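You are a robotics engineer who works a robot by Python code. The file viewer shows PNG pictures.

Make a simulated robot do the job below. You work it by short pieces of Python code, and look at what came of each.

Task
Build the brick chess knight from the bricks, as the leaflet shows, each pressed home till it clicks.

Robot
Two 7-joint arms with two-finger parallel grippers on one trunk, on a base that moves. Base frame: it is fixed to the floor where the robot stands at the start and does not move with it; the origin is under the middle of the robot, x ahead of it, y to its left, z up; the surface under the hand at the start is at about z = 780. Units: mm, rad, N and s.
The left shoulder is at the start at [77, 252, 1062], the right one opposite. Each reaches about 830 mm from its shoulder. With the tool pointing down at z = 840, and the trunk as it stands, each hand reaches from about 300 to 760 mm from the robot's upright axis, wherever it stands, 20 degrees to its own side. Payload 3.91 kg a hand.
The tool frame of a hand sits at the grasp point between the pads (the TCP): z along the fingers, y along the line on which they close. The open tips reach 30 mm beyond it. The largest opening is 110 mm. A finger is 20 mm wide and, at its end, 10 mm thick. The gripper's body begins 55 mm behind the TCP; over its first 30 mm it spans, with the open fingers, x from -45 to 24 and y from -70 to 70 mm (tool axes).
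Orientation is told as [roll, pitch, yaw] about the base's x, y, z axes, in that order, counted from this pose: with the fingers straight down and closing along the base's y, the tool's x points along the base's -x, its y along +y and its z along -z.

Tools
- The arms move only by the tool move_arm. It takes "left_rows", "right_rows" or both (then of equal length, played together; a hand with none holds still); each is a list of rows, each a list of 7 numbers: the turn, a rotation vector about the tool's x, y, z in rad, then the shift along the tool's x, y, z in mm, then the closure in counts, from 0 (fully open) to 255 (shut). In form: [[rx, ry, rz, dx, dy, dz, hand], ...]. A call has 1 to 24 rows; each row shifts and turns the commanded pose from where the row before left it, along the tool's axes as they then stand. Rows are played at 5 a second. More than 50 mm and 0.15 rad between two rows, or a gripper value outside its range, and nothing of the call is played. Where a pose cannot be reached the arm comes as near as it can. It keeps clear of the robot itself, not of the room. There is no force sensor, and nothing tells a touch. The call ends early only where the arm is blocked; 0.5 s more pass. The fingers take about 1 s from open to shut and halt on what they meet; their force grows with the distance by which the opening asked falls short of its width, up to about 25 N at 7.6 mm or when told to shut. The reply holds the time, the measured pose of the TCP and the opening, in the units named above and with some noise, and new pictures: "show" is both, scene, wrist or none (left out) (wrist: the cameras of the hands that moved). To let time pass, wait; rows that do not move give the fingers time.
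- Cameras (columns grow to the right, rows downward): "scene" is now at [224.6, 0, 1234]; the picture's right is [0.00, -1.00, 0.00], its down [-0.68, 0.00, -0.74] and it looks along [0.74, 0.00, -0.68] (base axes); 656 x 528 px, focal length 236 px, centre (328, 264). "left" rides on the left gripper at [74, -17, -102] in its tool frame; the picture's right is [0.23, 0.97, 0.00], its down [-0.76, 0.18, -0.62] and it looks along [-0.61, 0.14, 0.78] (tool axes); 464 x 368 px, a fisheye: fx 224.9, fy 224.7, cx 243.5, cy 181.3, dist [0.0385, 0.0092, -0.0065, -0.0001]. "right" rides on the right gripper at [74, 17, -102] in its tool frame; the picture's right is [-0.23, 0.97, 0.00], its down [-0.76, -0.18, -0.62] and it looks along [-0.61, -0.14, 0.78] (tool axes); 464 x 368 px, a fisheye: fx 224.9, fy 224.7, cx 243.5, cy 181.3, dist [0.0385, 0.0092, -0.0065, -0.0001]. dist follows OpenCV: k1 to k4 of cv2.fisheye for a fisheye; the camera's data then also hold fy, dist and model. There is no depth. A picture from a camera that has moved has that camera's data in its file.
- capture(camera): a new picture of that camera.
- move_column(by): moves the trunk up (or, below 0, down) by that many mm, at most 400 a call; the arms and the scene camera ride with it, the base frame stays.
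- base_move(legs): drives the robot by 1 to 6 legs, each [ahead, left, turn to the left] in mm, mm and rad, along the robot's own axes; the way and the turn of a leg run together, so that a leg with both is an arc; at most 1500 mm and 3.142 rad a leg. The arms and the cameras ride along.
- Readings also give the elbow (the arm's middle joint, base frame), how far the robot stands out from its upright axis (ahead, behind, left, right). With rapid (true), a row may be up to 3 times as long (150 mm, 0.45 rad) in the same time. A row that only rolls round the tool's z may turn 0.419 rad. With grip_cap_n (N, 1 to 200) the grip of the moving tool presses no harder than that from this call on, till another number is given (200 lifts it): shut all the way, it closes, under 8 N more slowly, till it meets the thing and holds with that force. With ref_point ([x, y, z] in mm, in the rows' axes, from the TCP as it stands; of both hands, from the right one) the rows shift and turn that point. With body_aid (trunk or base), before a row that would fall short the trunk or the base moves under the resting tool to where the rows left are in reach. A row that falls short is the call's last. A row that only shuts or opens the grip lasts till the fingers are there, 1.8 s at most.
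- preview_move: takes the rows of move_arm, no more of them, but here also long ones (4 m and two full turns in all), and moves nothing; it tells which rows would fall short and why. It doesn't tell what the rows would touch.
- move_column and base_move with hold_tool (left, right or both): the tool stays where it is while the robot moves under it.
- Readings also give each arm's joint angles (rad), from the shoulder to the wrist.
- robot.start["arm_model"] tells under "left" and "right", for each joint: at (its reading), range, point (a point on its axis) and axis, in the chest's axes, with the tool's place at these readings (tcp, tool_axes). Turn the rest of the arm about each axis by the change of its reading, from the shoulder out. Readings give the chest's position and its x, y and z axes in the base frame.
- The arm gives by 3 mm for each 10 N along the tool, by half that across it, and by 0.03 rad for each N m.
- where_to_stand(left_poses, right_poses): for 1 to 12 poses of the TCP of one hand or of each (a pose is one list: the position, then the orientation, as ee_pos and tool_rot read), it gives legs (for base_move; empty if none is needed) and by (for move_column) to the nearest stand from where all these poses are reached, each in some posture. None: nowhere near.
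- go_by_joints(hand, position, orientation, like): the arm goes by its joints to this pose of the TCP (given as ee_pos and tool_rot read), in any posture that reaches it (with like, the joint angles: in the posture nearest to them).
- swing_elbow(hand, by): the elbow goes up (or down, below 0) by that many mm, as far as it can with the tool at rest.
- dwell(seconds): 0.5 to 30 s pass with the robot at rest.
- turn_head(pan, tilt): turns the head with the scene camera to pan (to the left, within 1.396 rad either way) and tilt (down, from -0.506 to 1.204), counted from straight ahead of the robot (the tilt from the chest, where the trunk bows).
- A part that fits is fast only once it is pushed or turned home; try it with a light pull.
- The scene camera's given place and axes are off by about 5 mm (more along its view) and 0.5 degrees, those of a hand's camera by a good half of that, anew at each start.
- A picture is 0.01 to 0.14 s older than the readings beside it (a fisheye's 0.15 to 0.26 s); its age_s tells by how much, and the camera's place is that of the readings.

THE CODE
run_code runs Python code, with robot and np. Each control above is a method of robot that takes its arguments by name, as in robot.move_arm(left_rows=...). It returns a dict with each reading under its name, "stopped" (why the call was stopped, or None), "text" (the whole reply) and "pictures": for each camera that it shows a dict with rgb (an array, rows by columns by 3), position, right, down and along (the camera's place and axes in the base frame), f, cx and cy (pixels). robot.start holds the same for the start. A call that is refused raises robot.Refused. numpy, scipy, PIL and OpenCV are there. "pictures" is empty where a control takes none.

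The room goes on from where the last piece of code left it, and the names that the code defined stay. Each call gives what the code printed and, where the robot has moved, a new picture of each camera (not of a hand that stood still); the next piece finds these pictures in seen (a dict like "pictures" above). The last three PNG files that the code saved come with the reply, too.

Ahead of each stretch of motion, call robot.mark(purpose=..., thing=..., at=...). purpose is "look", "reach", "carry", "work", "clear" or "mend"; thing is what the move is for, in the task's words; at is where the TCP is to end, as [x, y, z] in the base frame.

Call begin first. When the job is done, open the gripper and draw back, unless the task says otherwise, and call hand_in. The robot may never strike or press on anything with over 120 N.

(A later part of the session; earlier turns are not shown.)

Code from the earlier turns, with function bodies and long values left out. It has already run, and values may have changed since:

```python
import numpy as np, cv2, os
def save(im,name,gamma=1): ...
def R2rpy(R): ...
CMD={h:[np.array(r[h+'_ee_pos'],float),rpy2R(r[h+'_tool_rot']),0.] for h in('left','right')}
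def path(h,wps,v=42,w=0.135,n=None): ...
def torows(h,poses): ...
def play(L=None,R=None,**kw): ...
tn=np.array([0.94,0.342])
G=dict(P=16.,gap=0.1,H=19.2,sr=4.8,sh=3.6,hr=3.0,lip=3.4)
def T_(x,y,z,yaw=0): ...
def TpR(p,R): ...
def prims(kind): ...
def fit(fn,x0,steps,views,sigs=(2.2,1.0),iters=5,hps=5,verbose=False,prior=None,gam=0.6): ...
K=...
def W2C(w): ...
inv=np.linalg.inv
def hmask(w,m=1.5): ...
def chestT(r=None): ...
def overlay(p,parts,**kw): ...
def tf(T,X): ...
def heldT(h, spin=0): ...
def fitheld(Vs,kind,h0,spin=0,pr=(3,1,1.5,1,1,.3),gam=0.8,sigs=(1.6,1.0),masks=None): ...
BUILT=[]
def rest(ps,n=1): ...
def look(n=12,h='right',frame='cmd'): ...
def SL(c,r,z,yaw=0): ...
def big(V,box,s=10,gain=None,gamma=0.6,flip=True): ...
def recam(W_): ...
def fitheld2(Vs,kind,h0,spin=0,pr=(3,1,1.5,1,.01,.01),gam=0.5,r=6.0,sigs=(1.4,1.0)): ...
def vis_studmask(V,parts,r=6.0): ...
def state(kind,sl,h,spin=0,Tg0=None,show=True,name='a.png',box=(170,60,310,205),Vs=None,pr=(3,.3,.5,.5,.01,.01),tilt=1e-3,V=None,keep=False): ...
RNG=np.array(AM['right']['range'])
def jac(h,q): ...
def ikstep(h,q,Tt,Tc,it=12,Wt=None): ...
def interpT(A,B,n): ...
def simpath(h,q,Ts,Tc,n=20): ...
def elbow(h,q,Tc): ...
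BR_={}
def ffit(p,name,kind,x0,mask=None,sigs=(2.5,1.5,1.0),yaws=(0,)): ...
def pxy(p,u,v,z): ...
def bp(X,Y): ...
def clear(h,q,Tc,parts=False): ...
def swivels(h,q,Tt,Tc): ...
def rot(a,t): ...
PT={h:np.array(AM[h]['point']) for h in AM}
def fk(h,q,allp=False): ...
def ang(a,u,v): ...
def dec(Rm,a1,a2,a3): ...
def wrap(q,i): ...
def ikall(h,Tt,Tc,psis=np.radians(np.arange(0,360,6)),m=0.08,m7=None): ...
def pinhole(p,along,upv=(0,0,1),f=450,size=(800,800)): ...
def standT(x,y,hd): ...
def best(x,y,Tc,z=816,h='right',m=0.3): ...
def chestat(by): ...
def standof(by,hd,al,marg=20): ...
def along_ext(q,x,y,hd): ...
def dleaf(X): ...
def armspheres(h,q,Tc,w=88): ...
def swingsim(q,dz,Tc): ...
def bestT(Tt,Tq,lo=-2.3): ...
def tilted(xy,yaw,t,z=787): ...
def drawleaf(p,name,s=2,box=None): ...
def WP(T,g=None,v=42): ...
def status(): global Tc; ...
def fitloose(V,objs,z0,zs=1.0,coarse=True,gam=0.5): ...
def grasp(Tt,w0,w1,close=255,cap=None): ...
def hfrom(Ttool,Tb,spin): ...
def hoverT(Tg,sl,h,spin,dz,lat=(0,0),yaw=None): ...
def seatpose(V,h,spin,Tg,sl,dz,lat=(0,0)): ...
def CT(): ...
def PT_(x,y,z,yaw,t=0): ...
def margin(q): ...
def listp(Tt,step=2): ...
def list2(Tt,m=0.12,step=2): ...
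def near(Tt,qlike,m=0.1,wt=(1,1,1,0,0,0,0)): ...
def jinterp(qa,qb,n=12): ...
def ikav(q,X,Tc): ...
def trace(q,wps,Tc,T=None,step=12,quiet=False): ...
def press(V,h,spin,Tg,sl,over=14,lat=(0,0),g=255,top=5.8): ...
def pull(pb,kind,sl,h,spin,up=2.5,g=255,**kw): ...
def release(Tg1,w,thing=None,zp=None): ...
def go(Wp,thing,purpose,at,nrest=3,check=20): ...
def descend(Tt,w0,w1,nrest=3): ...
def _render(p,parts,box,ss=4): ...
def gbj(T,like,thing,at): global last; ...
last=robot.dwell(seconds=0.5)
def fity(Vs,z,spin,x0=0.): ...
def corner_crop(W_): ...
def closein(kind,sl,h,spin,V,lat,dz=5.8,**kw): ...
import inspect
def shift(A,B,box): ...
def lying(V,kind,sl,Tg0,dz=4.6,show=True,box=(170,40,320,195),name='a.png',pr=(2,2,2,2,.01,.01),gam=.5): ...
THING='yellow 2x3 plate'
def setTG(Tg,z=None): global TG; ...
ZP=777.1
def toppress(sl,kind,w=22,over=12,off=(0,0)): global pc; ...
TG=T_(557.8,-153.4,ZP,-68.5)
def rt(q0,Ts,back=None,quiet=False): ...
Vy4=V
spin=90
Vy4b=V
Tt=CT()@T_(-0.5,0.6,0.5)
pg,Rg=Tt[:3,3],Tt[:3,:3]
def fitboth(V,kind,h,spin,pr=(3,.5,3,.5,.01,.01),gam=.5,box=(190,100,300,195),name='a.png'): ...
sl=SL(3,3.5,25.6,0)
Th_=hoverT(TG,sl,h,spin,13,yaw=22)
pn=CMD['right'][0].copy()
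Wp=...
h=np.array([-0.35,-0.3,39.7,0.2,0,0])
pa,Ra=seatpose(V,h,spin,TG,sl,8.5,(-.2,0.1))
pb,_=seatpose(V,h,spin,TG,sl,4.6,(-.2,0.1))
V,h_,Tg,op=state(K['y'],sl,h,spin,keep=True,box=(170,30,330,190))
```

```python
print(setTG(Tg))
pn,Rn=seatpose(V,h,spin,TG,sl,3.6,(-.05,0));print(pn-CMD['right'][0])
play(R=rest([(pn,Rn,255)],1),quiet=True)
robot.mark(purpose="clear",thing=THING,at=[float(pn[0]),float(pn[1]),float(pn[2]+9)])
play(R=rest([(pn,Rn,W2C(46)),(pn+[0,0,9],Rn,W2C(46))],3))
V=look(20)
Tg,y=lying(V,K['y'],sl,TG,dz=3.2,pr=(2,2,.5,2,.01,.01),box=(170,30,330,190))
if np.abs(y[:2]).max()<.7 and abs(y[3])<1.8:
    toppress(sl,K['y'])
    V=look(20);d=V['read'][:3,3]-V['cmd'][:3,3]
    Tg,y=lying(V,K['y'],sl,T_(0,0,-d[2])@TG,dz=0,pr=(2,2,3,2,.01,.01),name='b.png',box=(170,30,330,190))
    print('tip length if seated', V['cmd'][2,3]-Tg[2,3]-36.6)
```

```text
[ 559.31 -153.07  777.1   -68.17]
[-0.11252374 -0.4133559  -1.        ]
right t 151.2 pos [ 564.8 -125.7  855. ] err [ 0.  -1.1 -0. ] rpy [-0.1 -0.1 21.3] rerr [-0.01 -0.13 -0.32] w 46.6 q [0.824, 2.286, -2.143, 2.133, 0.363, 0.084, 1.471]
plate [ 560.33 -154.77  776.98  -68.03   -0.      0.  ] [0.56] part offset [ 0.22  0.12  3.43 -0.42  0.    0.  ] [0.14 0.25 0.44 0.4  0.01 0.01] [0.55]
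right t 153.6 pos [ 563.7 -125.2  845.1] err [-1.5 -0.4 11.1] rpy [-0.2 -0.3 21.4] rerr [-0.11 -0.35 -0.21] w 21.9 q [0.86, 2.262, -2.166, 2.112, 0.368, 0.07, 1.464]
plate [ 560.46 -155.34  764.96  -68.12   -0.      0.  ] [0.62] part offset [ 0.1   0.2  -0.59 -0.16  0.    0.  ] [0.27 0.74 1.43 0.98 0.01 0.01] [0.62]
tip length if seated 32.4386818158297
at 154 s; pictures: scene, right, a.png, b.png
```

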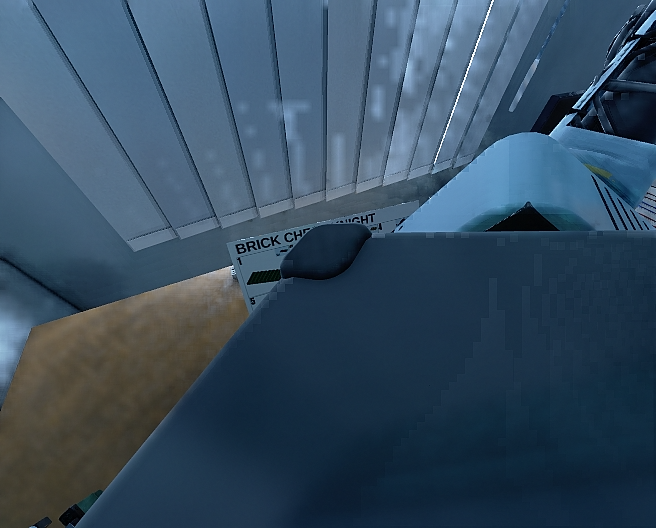

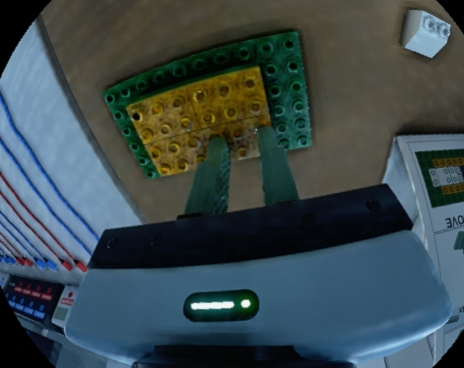

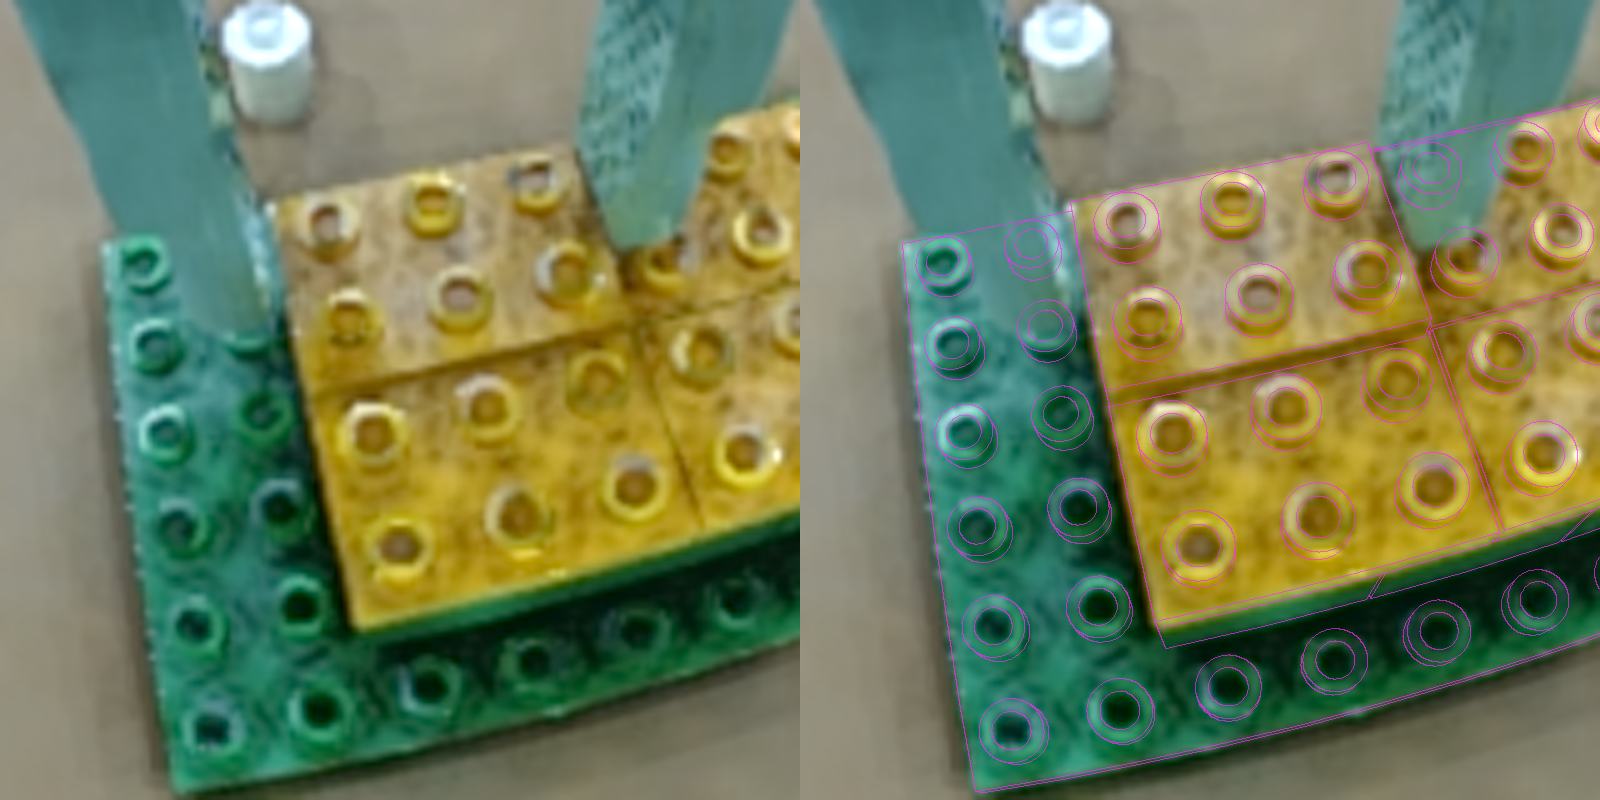

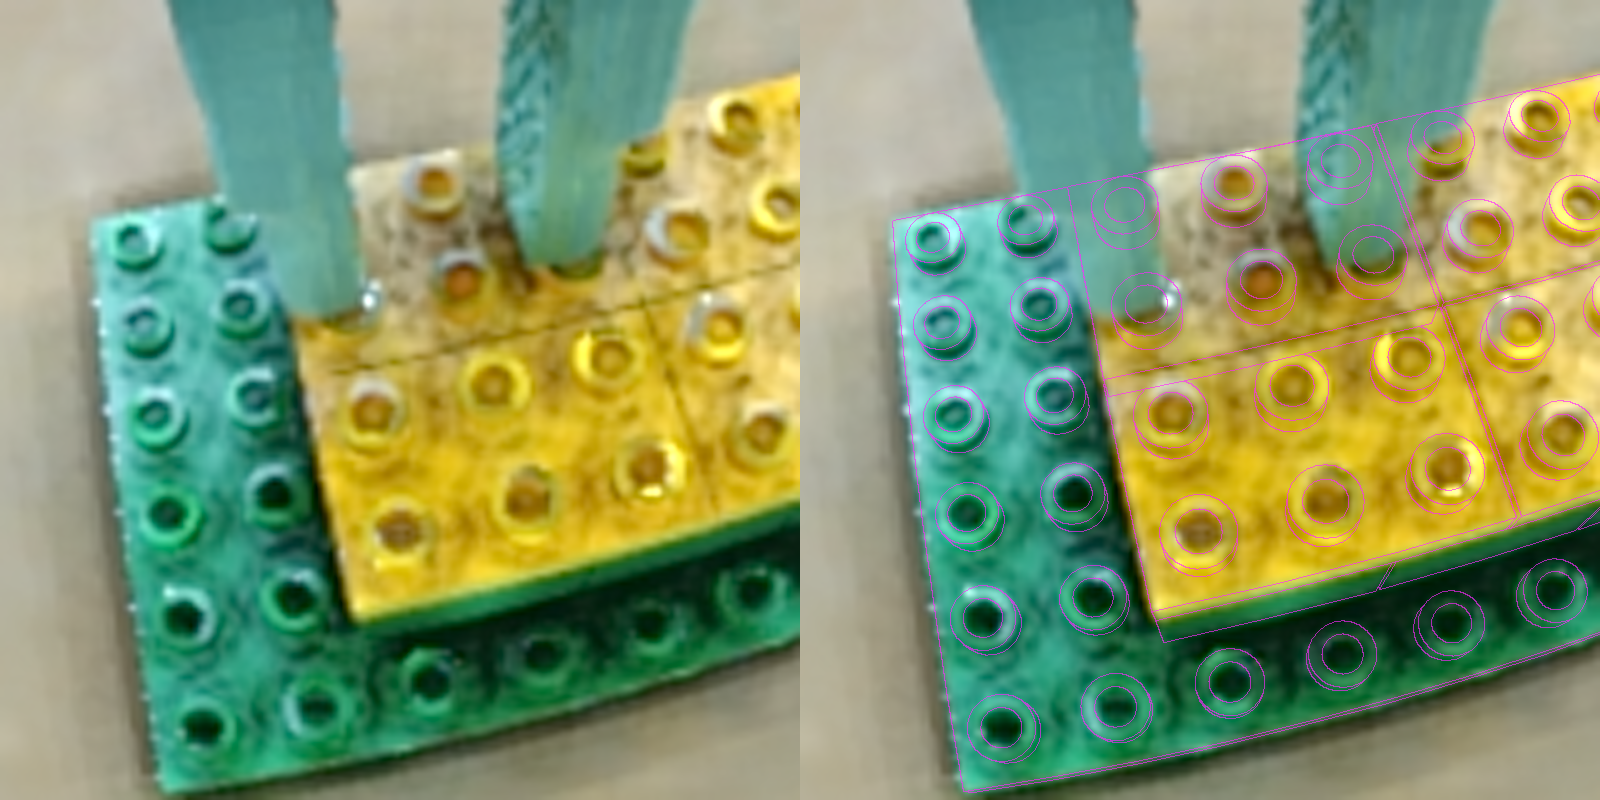

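```python
BUILT.append(('y4',K['y'],sl.copy()))
TG=T_(560.4,-155.0,ZP,-68.1)
src=inspect.getsource(prims).replace("(0,h),(-a,h)]","(G['sx'],h),(-a,h)]");G['sx']=0.0;exec(src)
def fnp(x):
    G['lip']=float(x[0]);G['sx']=float(x[1]);k=('s',2,2,19.2+1e-7*x[0]+1e-9*x[1])
    return k
best_=[]
for lip in (3.4,5,6.4,8):
    for sx in (0,1.5):
        G['lip']=lip;G['sx']=sx;r_=[]
        for W_,z in ((Vy4,777.6),(Vy4b,777.0)):
            x0=np.r_[BR_['ws3'][1][:2],z,BR_['ws3'][1][2]]
            x,sd,q=fit(lambda x:[(W_,[('o',K['sl'],T_(*x))])],x0,[.4,.4,1,1],[dict(mask=W_['mask'])],sigs=(1.5,1.0),prior=(x0,[5,5,.5,5]),gam=.8)
            r_+= [x.round(1),q]
        print(lip,sx,r_)
G['lip']=6.4;G['sx']=0.0
save(np.hstack([overlay(W_,[('o',K['sl'],T_(*x))],s=10,both=False) for W_ in (Vy4b,)]),'a.png')
print(RNG)
```

```text
3.4 0 [array([ 766.5,  446.2,  776.6, -150.2]), [0.91], array([ 766.5,  445. ,  776.3, -150. ]), [0.93]]
3.4 1.5 [array([ 766.4,  446.4,  776.1, -150.2]), [0.92], array([ 766.4,  445.1,  776. , -149.9]), [0.92]]
5 0 [array([ 766.4,  446.2,  776.7, -150.2]), [0.91], array([ 766.5,  445. ,  776.4, -150.1]), [0.93]]
5 1.5 [array([ 766.5,  446.3,  776.4, -150.2]), [0.92], array([ 766.4,  445.1,  776. , -149.9]), [0.93]]
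6.4 0 [array([ 766.5,  446. ,  777.3, -150.3]), [0.92], array([ 766.6,  444.8,  776.8, -150.1]), [0.93]]
6.4 1.5 [array([ 766.5,  446.1,  776.7, -150. ]), [0.93], array([ 766.4,  445.1,  776.1, -149.9]), [0.93]]
8 0 [array([ 766.6,  446. ,  777.1, -150. ]), [0.93], array([ 766.5,  445. ,  776.3, -150. ]), [0.94]]
8 1.5 [array([ 766.6,  446.1,  776.8, -150. ]), [0.93], array([ 766.4,  445. ,  776.2, -150. ]), [0.93]]
[[-1.15192  2.96706]
 [-0.40143  2.56563]
 [-2.56563  2.56563]
 [ 0.03491  2.51327]
 [-2.86234  2.86234]
 [-2.00713  2.00713]
 [-3.00197  3.00197]]
at 154 s; pictures: a.png
```

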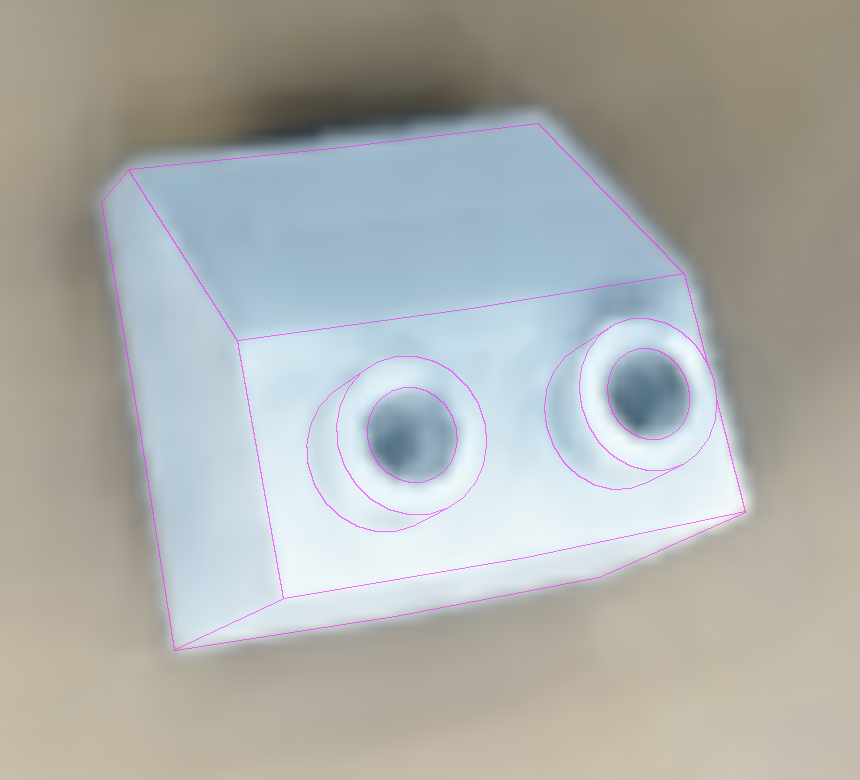

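```python
G['lip']=7.5;G['sx']=0.3
Tc=chestT();q0=last['right_joint angles']
def PL(sl,yaw,dz=0,hz=38.5): 
    c=(TG@sl)[:3,3];return PT_(c[0],c[1],c[2]+hz+dz,yaw)
print('ks2');s1=SL(2.5,2.5,32,180)
q=trace(q0,[PT_(580,-124,885,21),PT_(906,-108,870,6),PT_(906,-108,816,6),PT_(906,-108,870,6),PL(s1,112,45),PL(s1,112)],Tc)
print('w24');s2=SL(5.5,2.5,32)
q=trace(q,[PL(s1,112,45),PT_(760,-70,900,135),PT_(853,96,870,157),PT_(853,96,816,157),PT_(853,96,870,157),PT_(760,-70,900,135),PL(s2,112,45),PL(s2,112)],Tc)
qa=q
print('w23b');s3=SL(4,2.5,51.2)
for t in (0,):
    out=[PT_(760,-70,910,115),PT_(840,80,900,120),PT_(820,260,900,120),PT_(732,529,870,107.4),PT_(732,529,816,107.4)]
    q=trace(qa,[PL(s2,112,45)]+out+out[-2::-1]+[PL(s3,112,45),PL(s3,112)],Tc)
```

```text
ks2
  to [ 580. -124.  885.] arm 145 hand 83 j2 0.24 err 0.000 dq 0.06 [ 0.68  2.33 -2.04  2.13  0.38  0.18  1.51] E [ 544.  -48. 1372.]
  to [ 906. -108.  870.] arm 86 hand 70 j2 0.25 err 0.000 dq 0.10 [-0.32  1.83 -0.97  0.81  0.15  0.97  2.53] E [ 668.   20. 1210.]
  to [ 906. -108.  816.] arm 60 hand 180 j7 0.34 err 0.000 dq 0.26 [-0.62  1.65 -0.37  0.67 -0.21  0.96  2.66] E [ 658.   -5. 1159.]
  to [ 906. -108.  870.] arm 65 hand 177 j7 0.40 err 0.000 dq 0.25 [-0.35  1.84 -0.96  0.81  0.19  0.97  2.51] E [ 670.   23. 1209.]
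  to [ 548. -125.  893.] arm 89 hand 88 j2 0.14 err 0.000 dq 0.13 [ 0.81  2.43 -2.14  2.2  -0.11  0.14  0.31] E [ 505.  -67. 1383.]
  to [ 548. -125.  848.] arm 151 hand 92 j2 0.18 err 0.000 dq 0.04 [ 0.92  2.3  -2.22  2.14 -0.11  0.05  0.31] E [ 522.  -89. 1343.]
w24
  to [ 548. -125.  893.] arm 156 hand 95 j2 0.15 err 0.000 dq 0.07 [ 0.8   2.42 -2.13  2.2  -0.04  0.14  0.24] E [ 507.  -66. 1383.]
  to [760. -70. 900.] arm 84 hand 67 j2 0.16 err 0.000 dq 0.04 [ 0.38  2.21 -1.48  1.73 -0.11  0.49  0.36] E [ 607.    3. 1348.]
  to [853.  96. 870.] arm 56 hand 69 j2 0.36 err 0.000 dq 0.05 [-0.14  2.15 -0.75  1.52 -0.33  0.57  0.53] E [ 663.   82. 1303.]
  to [853.  96. 816.] arm 44 hand 120 j2 0.45 err 0.000 dq 0.05 [-0.33  2.05 -0.59  1.44 -0.37  0.51  0.55] E [ 678.   80. 1260.]
  to [853.  96. 870.] arm 50 hand 117 j2 0.42 err 0.000 dq 0.05 [-0.14  2.15 -0.75  1.52 -0.33  0.57  0.53] E [ 663.   82. 1303.]
  to [760. -70. 900.] arm 56 hand 69 j2 0.36 err 0.000 dq 0.05 [ 0.39  2.21 -1.49  1.73 -0.12  0.49  0.37] E [ 606.    2. 1348.]
  to [ 566. -170.  893.] arm 88 hand 85 j2 0.17 err 0.000 dq 0.04 [ 0.85  2.39 -2.19  2.02 -0.01  0.27  0.19] E [ 507.  -77. 1371.]
  to [ 566. -170.  848.] arm 181 hand 133 j2 0.21 err 0.000 dq 0.04 [ 0.97  2.29 -2.27  1.97 -0.    0.19  0.18] E [ 520.  -96. 1334.]
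w23b
  to [ 566. -170.  893.] arm 186 hand 136 j2 0.17 err 0.000 dq 0.04 [ 0.85  2.39 -2.19  2.02 -0.01  0.27  0.19] E [ 507.  -77. 1371.]
  to [760. -70. 910.] arm 90 hand 91 j2 0.19 err 0.000 dq 0.04 [ 0.3   2.24 -1.47  1.73  0.04  0.5   0.59] E [ 611.   19. 1355.]
  to [840.  80. 900.] arm 65 hand 57 j2 0.28 err 0.000 dq 0.04 [-0.15  2.28 -0.89  1.6   0.01  0.56  0.89] E [ 653.  109. 1334.]
  to [820. 260. 900.] arm 84 hand 80 j2 0.16 err 0.000 dq 0.07 [-0.31  2.4  -0.41  1.66 -0.4   0.56  1.59] E [ 654.  175. 1336.]
  to [732. 529. 870.] arm 65 hand 83 j2 0.12 err 0.000 dq 0.09 [-0.93  2.45  0.76  1.34 -1.18  1.    2.72] E [ 673.  270. 1217.]
  to [732. 529. 816.] arm 43 hand 114 j2 0.05 err 0.000 dq 0.03 [-1.02  2.52  0.69  1.26 -1.12  0.88  2.68] E [ 666.  292. 1192.]
  to [732. 529. 870.] arm 48 hand 107 j2 0.07 err 0.000 dq 0.03 [-0.93  2.45  0.76  1.34 -1.18  1.    2.72] E [ 673.  270. 1217.]
  to [820. 260. 900.] arm 44 hand 83 j2 0.14 err 0.000 dq 0.05 [-0.33  1.64  0.43  1.66 -1.55  1.27  2.17] E [ 665.    9. 1182.]
  to [840.  80. 900.] arm -17 hand 79 j6 0.34 err 0.000 dq 0.06 [-0.39  1.09  0.94  1.6  -1.9   1.67  1.69] E [ 578.  -82. 1069.]
  to [760. -70. 910.] arm -0 hand 57 j6 0.22 err 0.000 dq 0.04 [-0.62  0.72  1.34  1.73 -1.95  1.78  1.46] E [ 464. -141. 1048.]
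  to [ 557. -148.  912.] arm 90 hand 86 j6 0.22 err 0.000 dq 0.04 [-0.8   0.1   1.52  2.13 -1.89  1.76  1.26] E [ 252. -140. 1054.]
  to [ 557. -148.  867.] arm 172 hand 116 j6 0.27 err 0.000 dq 0.04 [-0.75  0.08  1.42  2.08 -1.99  1.68  1.22] E [ 250. -130. 1034.]
at 154 s; pictures: none, as the robot has not moved
```

```python
Tb0=T_(126.5,243.6,0,57.24);Trel=inv(Tb0)@TpR([143,271,1182],Tc[:3,:3]);print(Trel.round(3))
TGT={'w23a':(400,240,816),'r1':(362,140,816),'k22':(372,-26,816),'ws1':(452,3,816),'ws2':(428,-120,816),'w26':(843,-1,816),'ks1':(842,-114,816),'ks2':(906,-108,816),'w22a':(755,-155,816),'r2':(615,-86,816),'lo':(560,-155,880),'hi':(560,-155,1010)}
def bestm(p,Tc_,cl=30):
    b=-1;qq=None
    for q in ikall('right',PT_(*p,22),Tc_,psis=np.radians(np.arange(0,360,10)),m=0.02):
        m=np.minimum(q-RNG[:,0],RNG[:,1]-q);m[3]=min(m[3],(q[3]-.6));m=min(m[:4].min(),m[5])
        if m>b and clear('right',q,Tc_,True)[0]>cl: b=m;qq=q
    return b,qq
print('hd al xy',list(TGT))
for hd in (57,40,20):
    for al in (186,50,-50,-150,-250):
        xy,_=standof(110,hd,al)
        Tc_=T_(xy[0],xy[1],0,hd)@Trel
        print(hd,al,xy.round(),'S',tf(Tc_,PT['right'][1]).round()[:2],[round(bestm(p,Tc_)[0],2) for p in TGT.values()])
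```

```text
[[   0.921   -0.001    0.391   31.97 ]
 [  -0.       1.       0.002    0.951]
 [  -0.391   -0.002    0.921 1182.   ]
 [   0.       0.       0.       1.   ]]
hd al xy ['w23a', 'r1', 'k22', 'ws1', 'ws2', 'w26', 'ks1', 'ks2', 'w22a', 'r2', 'lo', 'hi']
57 186 [136. 248.] S [374. 153.] [-1, -1, -1, -1, np.float64(0.24), np.float64(0.72), np.float64(0.59), np.float64(0.17), np.float64(0.65), np.float64(0.44), np.float64(0.43), np.float64(0.37)]
57 50 [183. 120.] S [421.  25.] [np.float64(0.06), -1, -1, -1, -1, np.float64(0.76), np.float64(0.64), np.float64(0.78), np.float64(0.51), np.float64(0.08), -1, -1]
57 -50 [217.  26.] S [455. -69.] [np.float64(0.36), np.float64(0.1), -1, -1, -1, np.float64(0.64), np.float64(0.63), np.float64(0.82), np.float64(0.35), -1, -1, -1]
57 -150 [251. -68.] S [ 489. -163.] [np.float64(0.37), np.float64(0.33), -1, -1, -1, np.float64(0.62), np.float64(0.5), np.float64(0.75), np.float64(0.21), -1, -1, -1]
57 -250 [ 285. -162.] S [ 523. -257.] [np.float64(0.19), np.float64(0.23), np.float64(0.24), np.float64(0.22), -1, np.float64(0.7), np.float64(0.48), np.float64(0.71), np.float64(0.17), -1, -1, -1]
40 186 [180. 263.] S [380. 103.] [-1, -1, -1, -1, np.float64(0.1), np.float64(0.93), np.float64(0.75), np.float64(0.39), np.float64(0.67), np.float64(0.32), np.float64(0.27), np.float64(0.21)]
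40 50 [226. 135.] S [426. -24.] [np.float64(0.21), -1, -1, -1, -1, np.float64(0.74), np.float64(0.77), np.float64(0.86), np.float64(0.49), -1, -1, -1]
40 -50 [260.  41.] S [ 460. -118.] [np.float64(0.22), np.float64(0.08), -1, -1, -1, np.float64(0.67), np.float64(0.6), np.float64(0.81), np.float64(0.3), -1, -1, -1]
40 -150 [295. -53.] S [ 495. -212.] [np.float64(0.05), -1, np.float64(0.08), np.float64(0.07), -1, np.float64(0.7), np.float64(0.52), np.float64(0.75), np.float64(0.21), -1, -1, -1]
40 -250 [ 329. -147.] S [ 529. -306.] [-1, np.float64(0.03), np.float64(0.23), np.float64(0.37), np.float64(0.05), np.float64(0.7), np.float64(0.54), np.float64(0.77), np.float64(0.22), np.float64(0.12), -1, -1]
20 186 [232. 283.] S [366.  64.] [-1, -1, -1, -1, -1, np.float64(0.82), np.float64(0.76), np.float64(0.39), np.float64(0.86), np.float64(0.28), np.float64(0.19), np.float64(0.13)]
20 50 [279. 155.] S [412. -64.] [np.float64(0.05), np.float64(0.05), -1, -1, -1, np.float64(0.79), np.float64(0.74), np.float64(0.82), np.float64(0.5), np.float64(0.03), -1, -1]
20 -50 [313.  61.] S [ 447. -158.] [-1, np.float64(0.14), -1, -1, -1, np.float64(0.71), np.float64(0.66), np.float64(0.76), np.float64(0.34), -1, -1, -1]
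20 -150 [347. -33.] S [ 481. -252.] [-1, np.float64(0.03), np.float64(0.16), np.float64(0.18), -1, np.float64(0.73), np.float64(0.61), np.float64(0.74), np.float64(0.28), np.float64(0.06), -1, -1]
20 -250 [ 382. -127.] S [ 515. -346.] [-1, -1, np.float64(0.14), np.float64(0.19), np.float64(0.14), np.float64(0.67), np.float64(0.67), np.float64(0.71), np.float64(0.33), np.float64(0.24), -1, -1]
at 154 s; pictures: none, as the robot has not moved
```

```python
import time;t0=time.time()
def bestrel(p,Tr):
    b=-.5
    for q in ikall('right',PT_(*p,0),Tr,psis=np.radians(np.arange(0,360,15)),m=0.02):
        m=np.minimum(q-RNG[:,0],RNG[:,1]-q);m[3]=min(m[3],(q[3]-.6));b=max(b,min(m[:4].min(),m[5]))
    return b
xs=np.arange(150,801,50);ys=np.arange(-750,351,50);RM={}
for z in (816,1000):
    RM[z]=np.array([[bestrel((x,y,z),Trel) for y in ys] for x in xs])
    print(z,time.time()-t0);print('    ',' '.join('%4d'%y for y in ys))
    for x,r in zip(xs,RM[z]): print(x,' '.join('%4d'%(v*100) if v>0 else '   .' for v in r))
```

```text
816 4.4262309074401855
     -750 -700 -650 -600 -550 -500 -450 -400 -350 -300 -250 -200 -150 -100  -50    0   50  100  150  200  250  300  350
150   72   64   60   52   36   21    7    .    .    .    .    .    .    .    8   21   29   22   12    .    .    .    .
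200   69   72   67   58   42   28   15    4    .    .    .    .    .    5   16   28   39   27   15    2    .    .    .
250   59   83   78   67   51   37   25   15    8    3    .    3    8   15   25   38   43   31   19    4    .    .    .
300   45   73   84   78   62   48   37   28   21   17   15   17   21   28   37   49   46   35   20    4    .    .    .
350   26   57   78   82   75   62   51   42   36   32   31   32   36   42   51   58   49   36   20    3    .    .    .
400    .   37   63   81   85   70   67   58   52   49   47   49   52   59   67   60   49   34   18    .    .    .    .
450    .    7   41   63   80   76   72   76   71   67   65   67   68   69   69   59   46   30   13    .    .    .    .
500    .    .    7   37   57   73   70   73   76   79   72   67   64   65   65   54   39   23    .    .    .    .    .
550    .    .    .    .   26   45   59   68   72   74   76   77   74   68   58   45   25    .    .    .    .    .    .
600    .    .    .    .    .    4   24   37   45   50   51   50   45   36   23    2    .    .    .    .    .    .    .
650    .    .    .    .    .    .    .    .    .    6    8    6    .    .    .    .    .    .    .    .    .    .    .
700    .    .    .    .    .    .    .    .    .    .    .    .    .    .    .    .    .    .    .    .    .    .    .
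750    .    .    .    .    .    .    .    .    .    .    .    .    .    .    .    .    .    .    .    .    .    .    .
800    .    .    .    .    .    .    .    .    .    .    .    .    .    .    .    .    .    .    .    .    .    .    .
1000 8.527722597122192
     -750 -700 -650 -600 -550 -500 -450 -400 -350 -300 -250 -200 -150 -100  -50    0   50  100  150  200  250  300  350
150   63   67   57   38   20    4    .    .    .    .    .    .    .    .    .    4   21   10    .    .    .    .    .
200   58   61   62   44   27   12    .    .    .    .    .    .    .    .    .   12   28   20    7    .    .    .    .
250   66   64   63   53   36   22    9    .    .    .    .    .    .    .    9   22   37   28   14    .    .    .    .
300   62   67   62   57   48   34   22   12    4    .    .    .    4   12   22   34   46   33   18    3    .    .    .
350   46   70   65   61   62   48   37   27   20   16   15   16   21   28   37   49   49   35   20    5    .    .    .
400   23   55   64   63   68   64   53   44   38   34   33   34   38   45   53   61   50   35   20    3    .    .    .
450    .   31   58   62   65   59   58   59   49   52   52   53   57   63   67   60   49   33   17    .    .    .    .
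500    .    .   31   54   54   52   49   44   45   50   54   57   60   62   63   57   44   28   10    .    .    .    .
550    .    .    .   23   46   51   54   56   52   50   50   53   55   56   56   50   36   18    .    .    .    .    .
600    .    .    .    .    5   29   44   54   57   59   58   57   57   54   44   28    3    .    .    .    .    .    .
650    .    .    .    .    .    .    .   14   25   30   32   30   24   14    .    .    .    .    .    .    .    .    .
700    .    .    .    .    .    .    .    .    .    .    .    .    .    .    .    .    .    .    .    .    .    .    .
750    .    .    .    .    .    .    .    .    .    .    .    .    .    .    .    .    .    .    .    .    .    .    .
800    .    .    .    .    .    .    .    .    .    .    .    .    .    .    .    .    .    .    .    .    .    .    .
at 154 s; pictures: none, as the robot has not moved
```

```python
from scipy.interpolate import RegularGridInterpolator as RGI
FI={z:RGI((xs,ys),RM[z],bounds_error=False,fill_value=-.5) for z in RM}
def score(x,y,hd,names):
    Ti=inv(T_(x,y,0,hd));return np.array([FI[816 if TGT[n][2]<900 else 1000](tf(Ti,np.array(TGT[n],float))[:2])[0] for n in names])
TGT['hiR']=(572,-185,1000);TGT['hiL']=(548,-125,1000)
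for names in (['w23a','r1','k22','ws1','w26','ks1','w22a','r2','hiR','hiL'],['w23a','r1','k22','ws1','w26','ks2','w22a','r2','hiR','hiL'],['w23a','r1','k22','ws1','r2','hiR','hiL']):
    res_=[]
    for hd in range(0,71,10):
        b=(-9,)
        for x in range(-100,331,15):
            for y in range(-350,251,15):
                if np.dot([x,y],tn)>np.dot(standof(110,hd,0)[0],tn): continue
                s=score(x,y,hd,names)
                if s.min()>b[0]: b=(round(s.min(),2),hd,x,y,s.round(2))
        print(b)
    print(names)
```

```text
(np.float64(-0.3), 0, 185, 100, array([ 0.19,  0.33, -0.3 ,  0.21, -0.29, -0.01,  0.66,  0.61,  0.3 ,  0.21]))
(np.float64(-0.07), 10, 200, -5, array([-0.03,  0.23,  0.1 ,  0.29, -0.03,  0.39,  0.74,  0.51, -0.04, -0.07]))
(np.float64(-0.03), 20, 155, -35, array([ 0.13,  0.34,  0.14,  0.33, -0.03,  0.33,  0.76,  0.54,  0.04,  0.01]))
(np.float64(-0.02), 30, 125, -65, array([ 0.26,  0.45,  0.14,  0.33,  0.02,  0.39,  0.74,  0.53,  0.01, -0.02]))
(np.float64(-0.04), 40, 110, -125, array([ 0.32,  0.51,  0.21,  0.38, -0.04,  0.43,  0.72,  0.53,  0.04, -0.03]))
(np.float64(-0.0), 50, 80, -155, array([ 0.5 ,  0.65,  0.19,  0.37, -0.  ,  0.41,  0.77,  0.54,  0.03,  0.06]))
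(np.float64(0.02), 60, 110, -260, array([0.22, 0.61, 0.37, 0.51, 0.07, 0.57, 0.74, 0.54, 0.02, 0.02]))
(np.float64(0.01), 70, 65, -260, array([0.54, 0.67, 0.25, 0.42, 0.01, 0.46, 0.81, 0.54, 0.02, 0.05]))
['w23a', 'r1', 'k22', 'ws1', 'w26', 'ks1', 'w22a', 'r2', 'hiR', 'hiL']
(np.float64(-0.5), 0, 170, 175, array([ 0.38,  0.19, -0.48,  0.15, -0.22, -0.5 ,  0.55,  0.64,  0.4 ,  0.27]))
(np.float64(-0.21), 10, 200, 10, array([ 0.06,  0.26, -0.04,  0.25,  0.06, -0.21,  0.75,  0.49, -0.08, -0.2 ]))
(np.float64(-0.18), 20, 170, -35, array([ 0.11,  0.31,  0.11,  0.31,  0.11, -0.15,  0.78,  0.49, -0.15, -0.18]))
(np.float64(-0.19), 30, 155, -110, array([-0.15,  0.32,  0.25,  0.42,  0.08, -0.13,  0.77,  0.53, -0.19, -0.06]))
(np.float64(-0.14), 40, 125, -140, array([ 0.23,  0.46,  0.25,  0.41,  0.06, -0.11,  0.74,  0.52, -0.14, -0.06]))
(np.float64(-0.1), 50, 95, -155, array([ 0.49,  0.63,  0.18,  0.35,  0.16, -0.07,  0.75,  0.49, -0.1 , -0.09]))
(np.float64(0.02), 60, 110, -260, array([0.22, 0.61, 0.37, 0.51, 0.07, 0.02, 0.74, 0.54, 0.02, 0.02]))
(np.float64(-0.08), 70, 110, -320, array([-0.02,  0.65,  0.42,  0.56,  0.07,  0.04,  0.81,  0.56, -0.08,  0.13]))
['w23a', 'r1', 'k22', 'ws1', 'w26', 'ks2', 'w22a', 'r2', 'hiR', 'hiL']
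(np.float64(0.39), 0, 5, 160, array([0.41, 0.57, 0.39, 0.68, 0.43, 0.54, 0.51]))
(np.float64(0.41), 10, -40, 130, array([0.51, 0.65, 0.41, 0.67, 0.41, 0.56, 0.51]))
(np.float64(0.44), 20, -70, 55, array([0.5 , 0.68, 0.44, 0.68, 0.45, 0.52, 0.49]))
(np.float64(0.46), 30, -85, -20, array([0.5 , 0.68, 0.46, 0.69, 0.53, 0.53, 0.47]))
(np.float64(0.44), 40, -100, -65, array([0.47, 0.66, 0.44, 0.71, 0.58, 0.63, 0.57]))
(np.float64(0.42), 50, -100, -125, array([0.44, 0.67, 0.42, 0.71, 0.69, 0.66, 0.62]))
(np.float64(0.39), 60, -85, -185, array([0.41, 0.71, 0.39, 0.67, 0.81, 0.58, 0.58]))
(np.float64(0.38), 70, -100, -230, array([0.38, 0.78, 0.4 , 0.67, 0.76, 0.58, 0.56]))
['w23a', 'r1', 'k22', 'ws1', 'r2', 'hiR', 'hiL']
at 154 s; pictures: none, as the robot has not moved
```

```python
THING='black 2x2 slope'
pn=CMD['right'][0].copy();Rn=CMD['right'][1]
Rp=path('right',[WP(TpR(pn+[0,0,20],Rn),W2C(22),12),WP(PT_(600,-123,885,20),W2C(30),36),WP(PT_(860,-110,880,8),W2C(46)),WP(PT_(904,-108,860,6),None,30),WP(PT_(904,-108,816,6),None,20)],w=.148)
o=robot.preview_move(right_rows=torows('right',Rp));print(o['text'])
if 'every row' in o['text']:
    ok=go([(TpR(pn+[0,0,20],Rn),W2C(22),12),(PT_(600,-123,885,20),W2C(30),36),(PT_(860,-110,880,8),W2C(46)),(PT_(904,-108,862,6),None,30)],THING,'reach',[904,-108,816])
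    V=look(20);d=V['read'][:3,3]-V['cmd'][:3,3]
    x,ims=fitloose(V,[(K['sl'],BR_['ks2'][1]),(K['sl'],BR_['ks1'][1])],777.1-d[2],zs=1.2)
    save(np.hstack([cv2.resize(i,(600,600)) for i in ims]),'a.png');save(big(V,(0,0,464,368),s=2),'b.png')
```

```text
every row is in reach
sim worst clear 70 margin 0.26 err 0.000 dq 0.14 q6min 0.08 [-0.34  1.82 -0.94  0.81  0.15  0.95  2.53]
right t 156.9 pos [ 903.9 -110.1  862. ] err [-0.1 -2.1  0. ] rpy [0.1 0.1 6. ] rerr [0.11 0.07 0.02] w 46.1 q [-0.276, 1.82, -0.972, 0.833, 0.11, 0.935, 2.541]
clear arm 86 hand 178 chest [142.5, 269.6, 1183.0] Lelbow along 628 fk-read [-1.8 -0.7 -0.4]
outline [[904.7, -106.3, 8.6], [843.2, -113.1, 52.3]] | studs z 777.60(0.96) [[905.0, -106.17, 8.08], [843.84, -112.33, 53.14]] [0.71, 0.72]
at 157 s; pictures: scene, right, a.png, b.png
```

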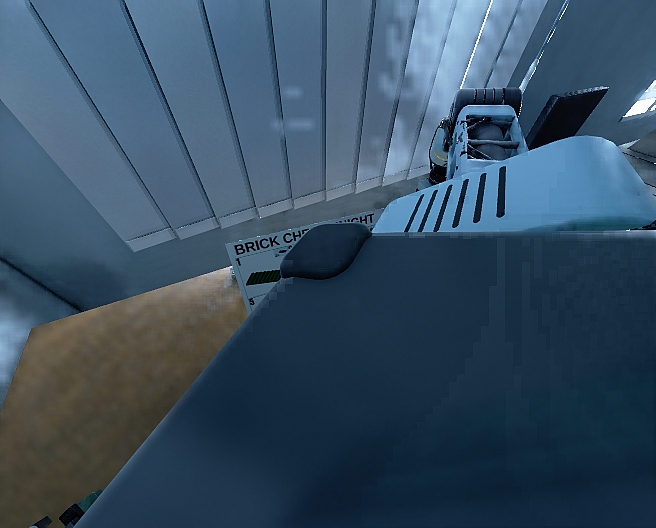

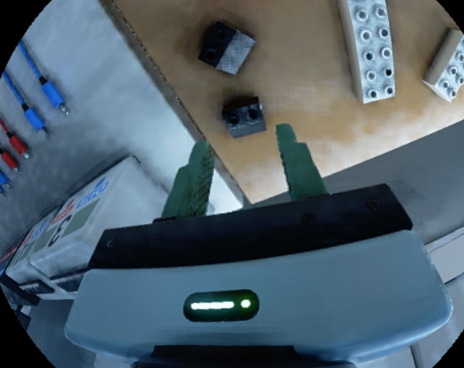

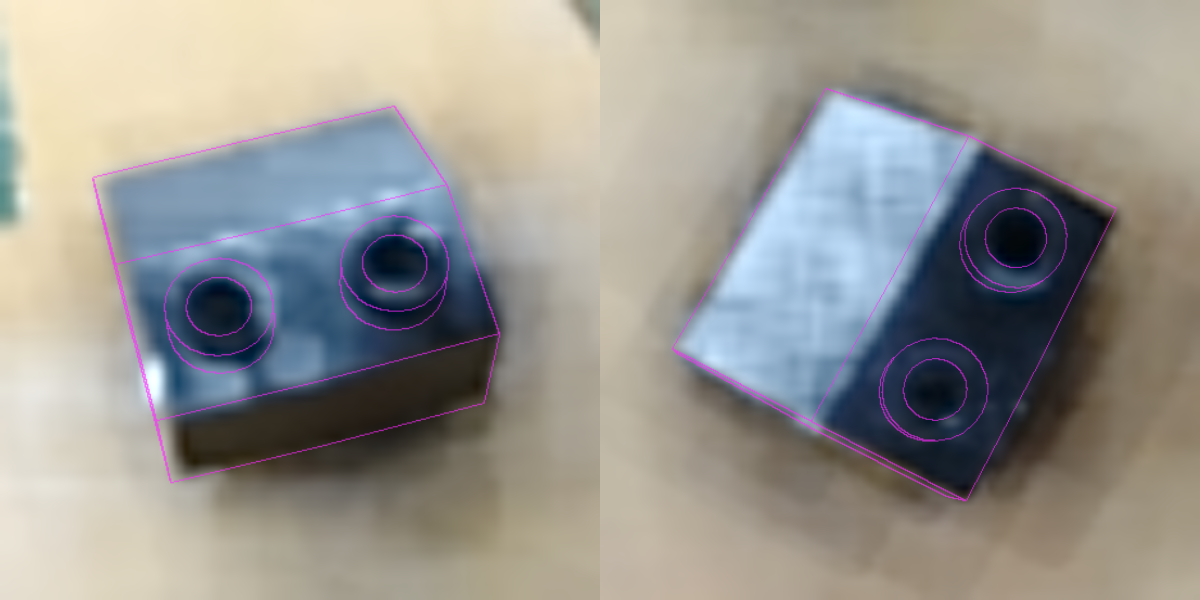

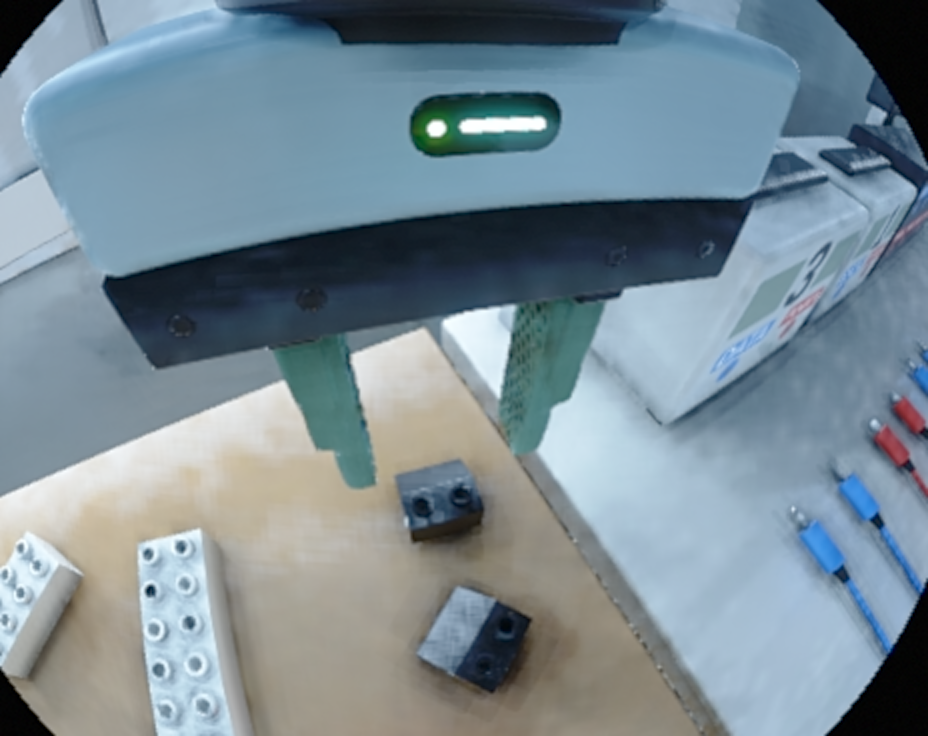

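```python
BR_['ks1']=(K['sl'],np.array([843.5,-112.7,52.7]))
x26,_=fitloose(V,[(K['b26'],BR_['w26'][1]),(K['w24'],BR_['w24'][1])],x[0],zs=.7)
Tb=T_(904.9,-106.2,x[0]-.2,8.4);spin=0
h=np.array([-1.5,-0.28,38.5,0,0,0.])
Tt=Tb@inv(heldT(h,spin));print(Tt.round(2))
robot.mark(purpose='reach',thing=THING,at=[float(v) for v in Tt[:3,3]])
descend(Tt,44,41,nrest=1)
pg,Rg=Tt[:3,3],Tt[:3,:3]
play(R=[(pg,Rg,255)]*3)
V=look(20);print(V['w']);status()
hh,hb=fitboth(V,K['sl'],h,spin,pr=(3,.5,2,.5,.01,.01),gam=.4)
```

```text
outline [[843.6, -0.5, 12.6], [855.3, 99.4, -28.3]] | studs z 777.31(0.21) [[843.7, -0.32, 12.6], [855.52, 99.09, -27.68]] [0.91, 0.88]
[[  -0.99   -0.15    0.    903.38]
 [  -0.15    0.99    0.   -106.14]
 [   0.      0.     -1.    815.9 ]
 [   0.      0.      0.      1.  ]]
right t 158.6 pos [ 903.8 -106.5  815.1] err [ 0.4 -0.4 -0.8] rpy [-0.1  0.2  8.3] rerr [-0.15  0.21 -0.09] w 40.9 q [-0.438, 1.665, -0.567, 0.719, -0.209, 0.929, 2.634]
right t 159.5 pos [ 903.9 -106.4  815.2] err [ 0.5 -0.3 -0.7] rpy [0.  0.2 8.3] rerr [-0.03  0.23 -0.09] w 30.8 q [-0.436, 1.665, -0.569, 0.719, -0.209, 0.929, 2.634]
30.8
clear arm 65 hand 191 chest [142.5, 269.6, 1183.0] Lelbow along 632 fk-read [-1.1 -0.8  0.4]
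studs [-1.17 -0.5  39.07 -0.04  0.   -0.  ] [0.69 0.17 1.28 0.42 0.01 0.01] [0.73] outline [-0.25 -0.42 37.69 -0.52  0.    0.  ] [0.29 0.12 0.57 0.32 0.01 0.01] [0.68]
at 160 s; pictures: scene, right, a.png
```

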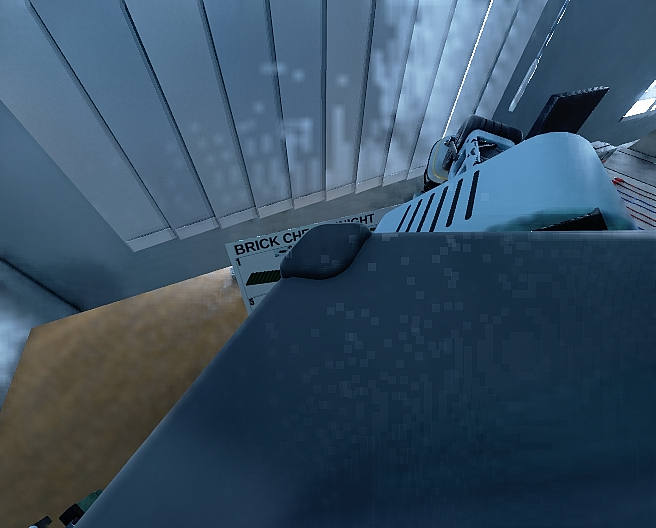

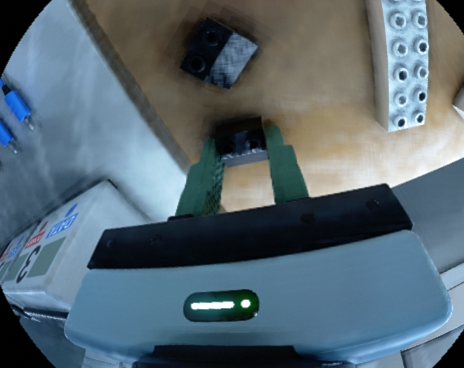

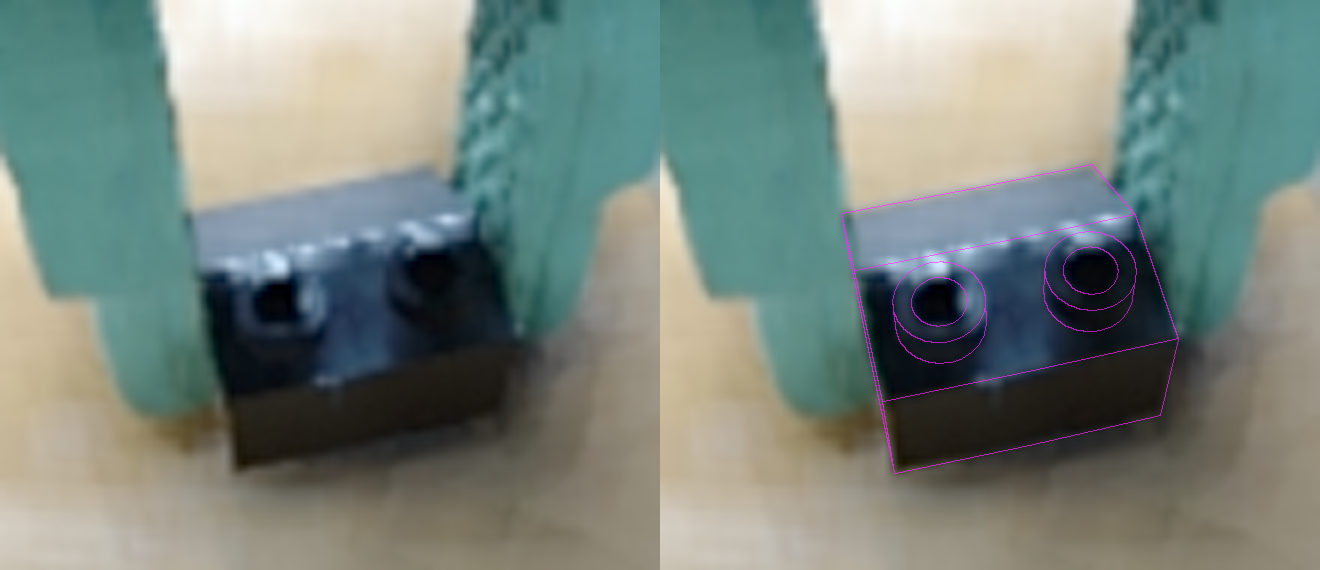

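```python
BR_['w26']=(K['b26'],x26[1:4]);BR_['w24']=(K['w24'],x26[4:7])
h=np.array([-0.7,-0.4,38.3,0.0,0,0]);Vg=V
sl=SL(2.5,2.5,32,180);kind=K['sl']
Th_=hoverT(TG,sl,h,spin,12);print(np.degrees(R2rpy(Th_[:3,:3])).round(1),Th_[:3,3].round(1))
pn=CMD['right'][0].copy()
Wp=[(TpR(pn+[-4,0,50],CMD['right'][1]),255,20),(PT_(750,-115,895,55),None),(T_(0,0,30)@Th_,None),(Th_,None,16)]
ok=go(Wp,THING,'carry',hoverT(TG,sl,h,spin,0)[:3,3])
V,h_,Tg,op=state(kind,sl,h,spin,pr=(3,.3,.3,.5,.01,.01),box=(170,30,330,190))
hh,hb=fitboth(V,kind,h,spin,pr=(3,.3,.01,.5,.01,.01),gam=.4,name=None)
```

```text
[  0.    0.  111.9] [ 548.4 -126.1  859.4]
sim worst clear 69 margin 0.14 err 0.000 dq 0.16 q6min 0.06 [ 0.89  2.33 -2.19  2.17 -0.22  0.06  0.42]
right t 163.8 pos [ 550.5 -126.4  857.5] err [ 2.1 -0.3 -1.9] rpy [  0.   -0.2 111.7] rerr [ 0.21  0.09 -0.17] w 30.4 q [0.901, 2.335, -2.197, 2.161, -0.297, 0.066, 0.501]
clear arm 156 hand 96 chest [142.7, 269.6, 1183.0] Lelbow along 628 fk-read [-1.7 -0.1  0.9]
held [-0.54 -0.4  38.28  0.02  0.    0.  ] [0.65] plate [ 557.82 -155.17  778.63  -67.98    0.      0.  ] [0.64] 
  OFFSET (plate axes) [ 0.97  2.52 10.49 -0.09] read-cmd [ 2.1 -0.3 -1.9]
studs [-0.55 -0.4  38.3   0.03  0.    0.  ] [0.18 0.15 0.01 0.45 0.01 0.01] [0.65] outline [-0.74 -0.46 38.3   0.09  0.    0.  ] [0.1  0.17 0.01 0.38 0.01 0.01] [0.46]
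at 164 s; pictures: scene, right, a.png
```

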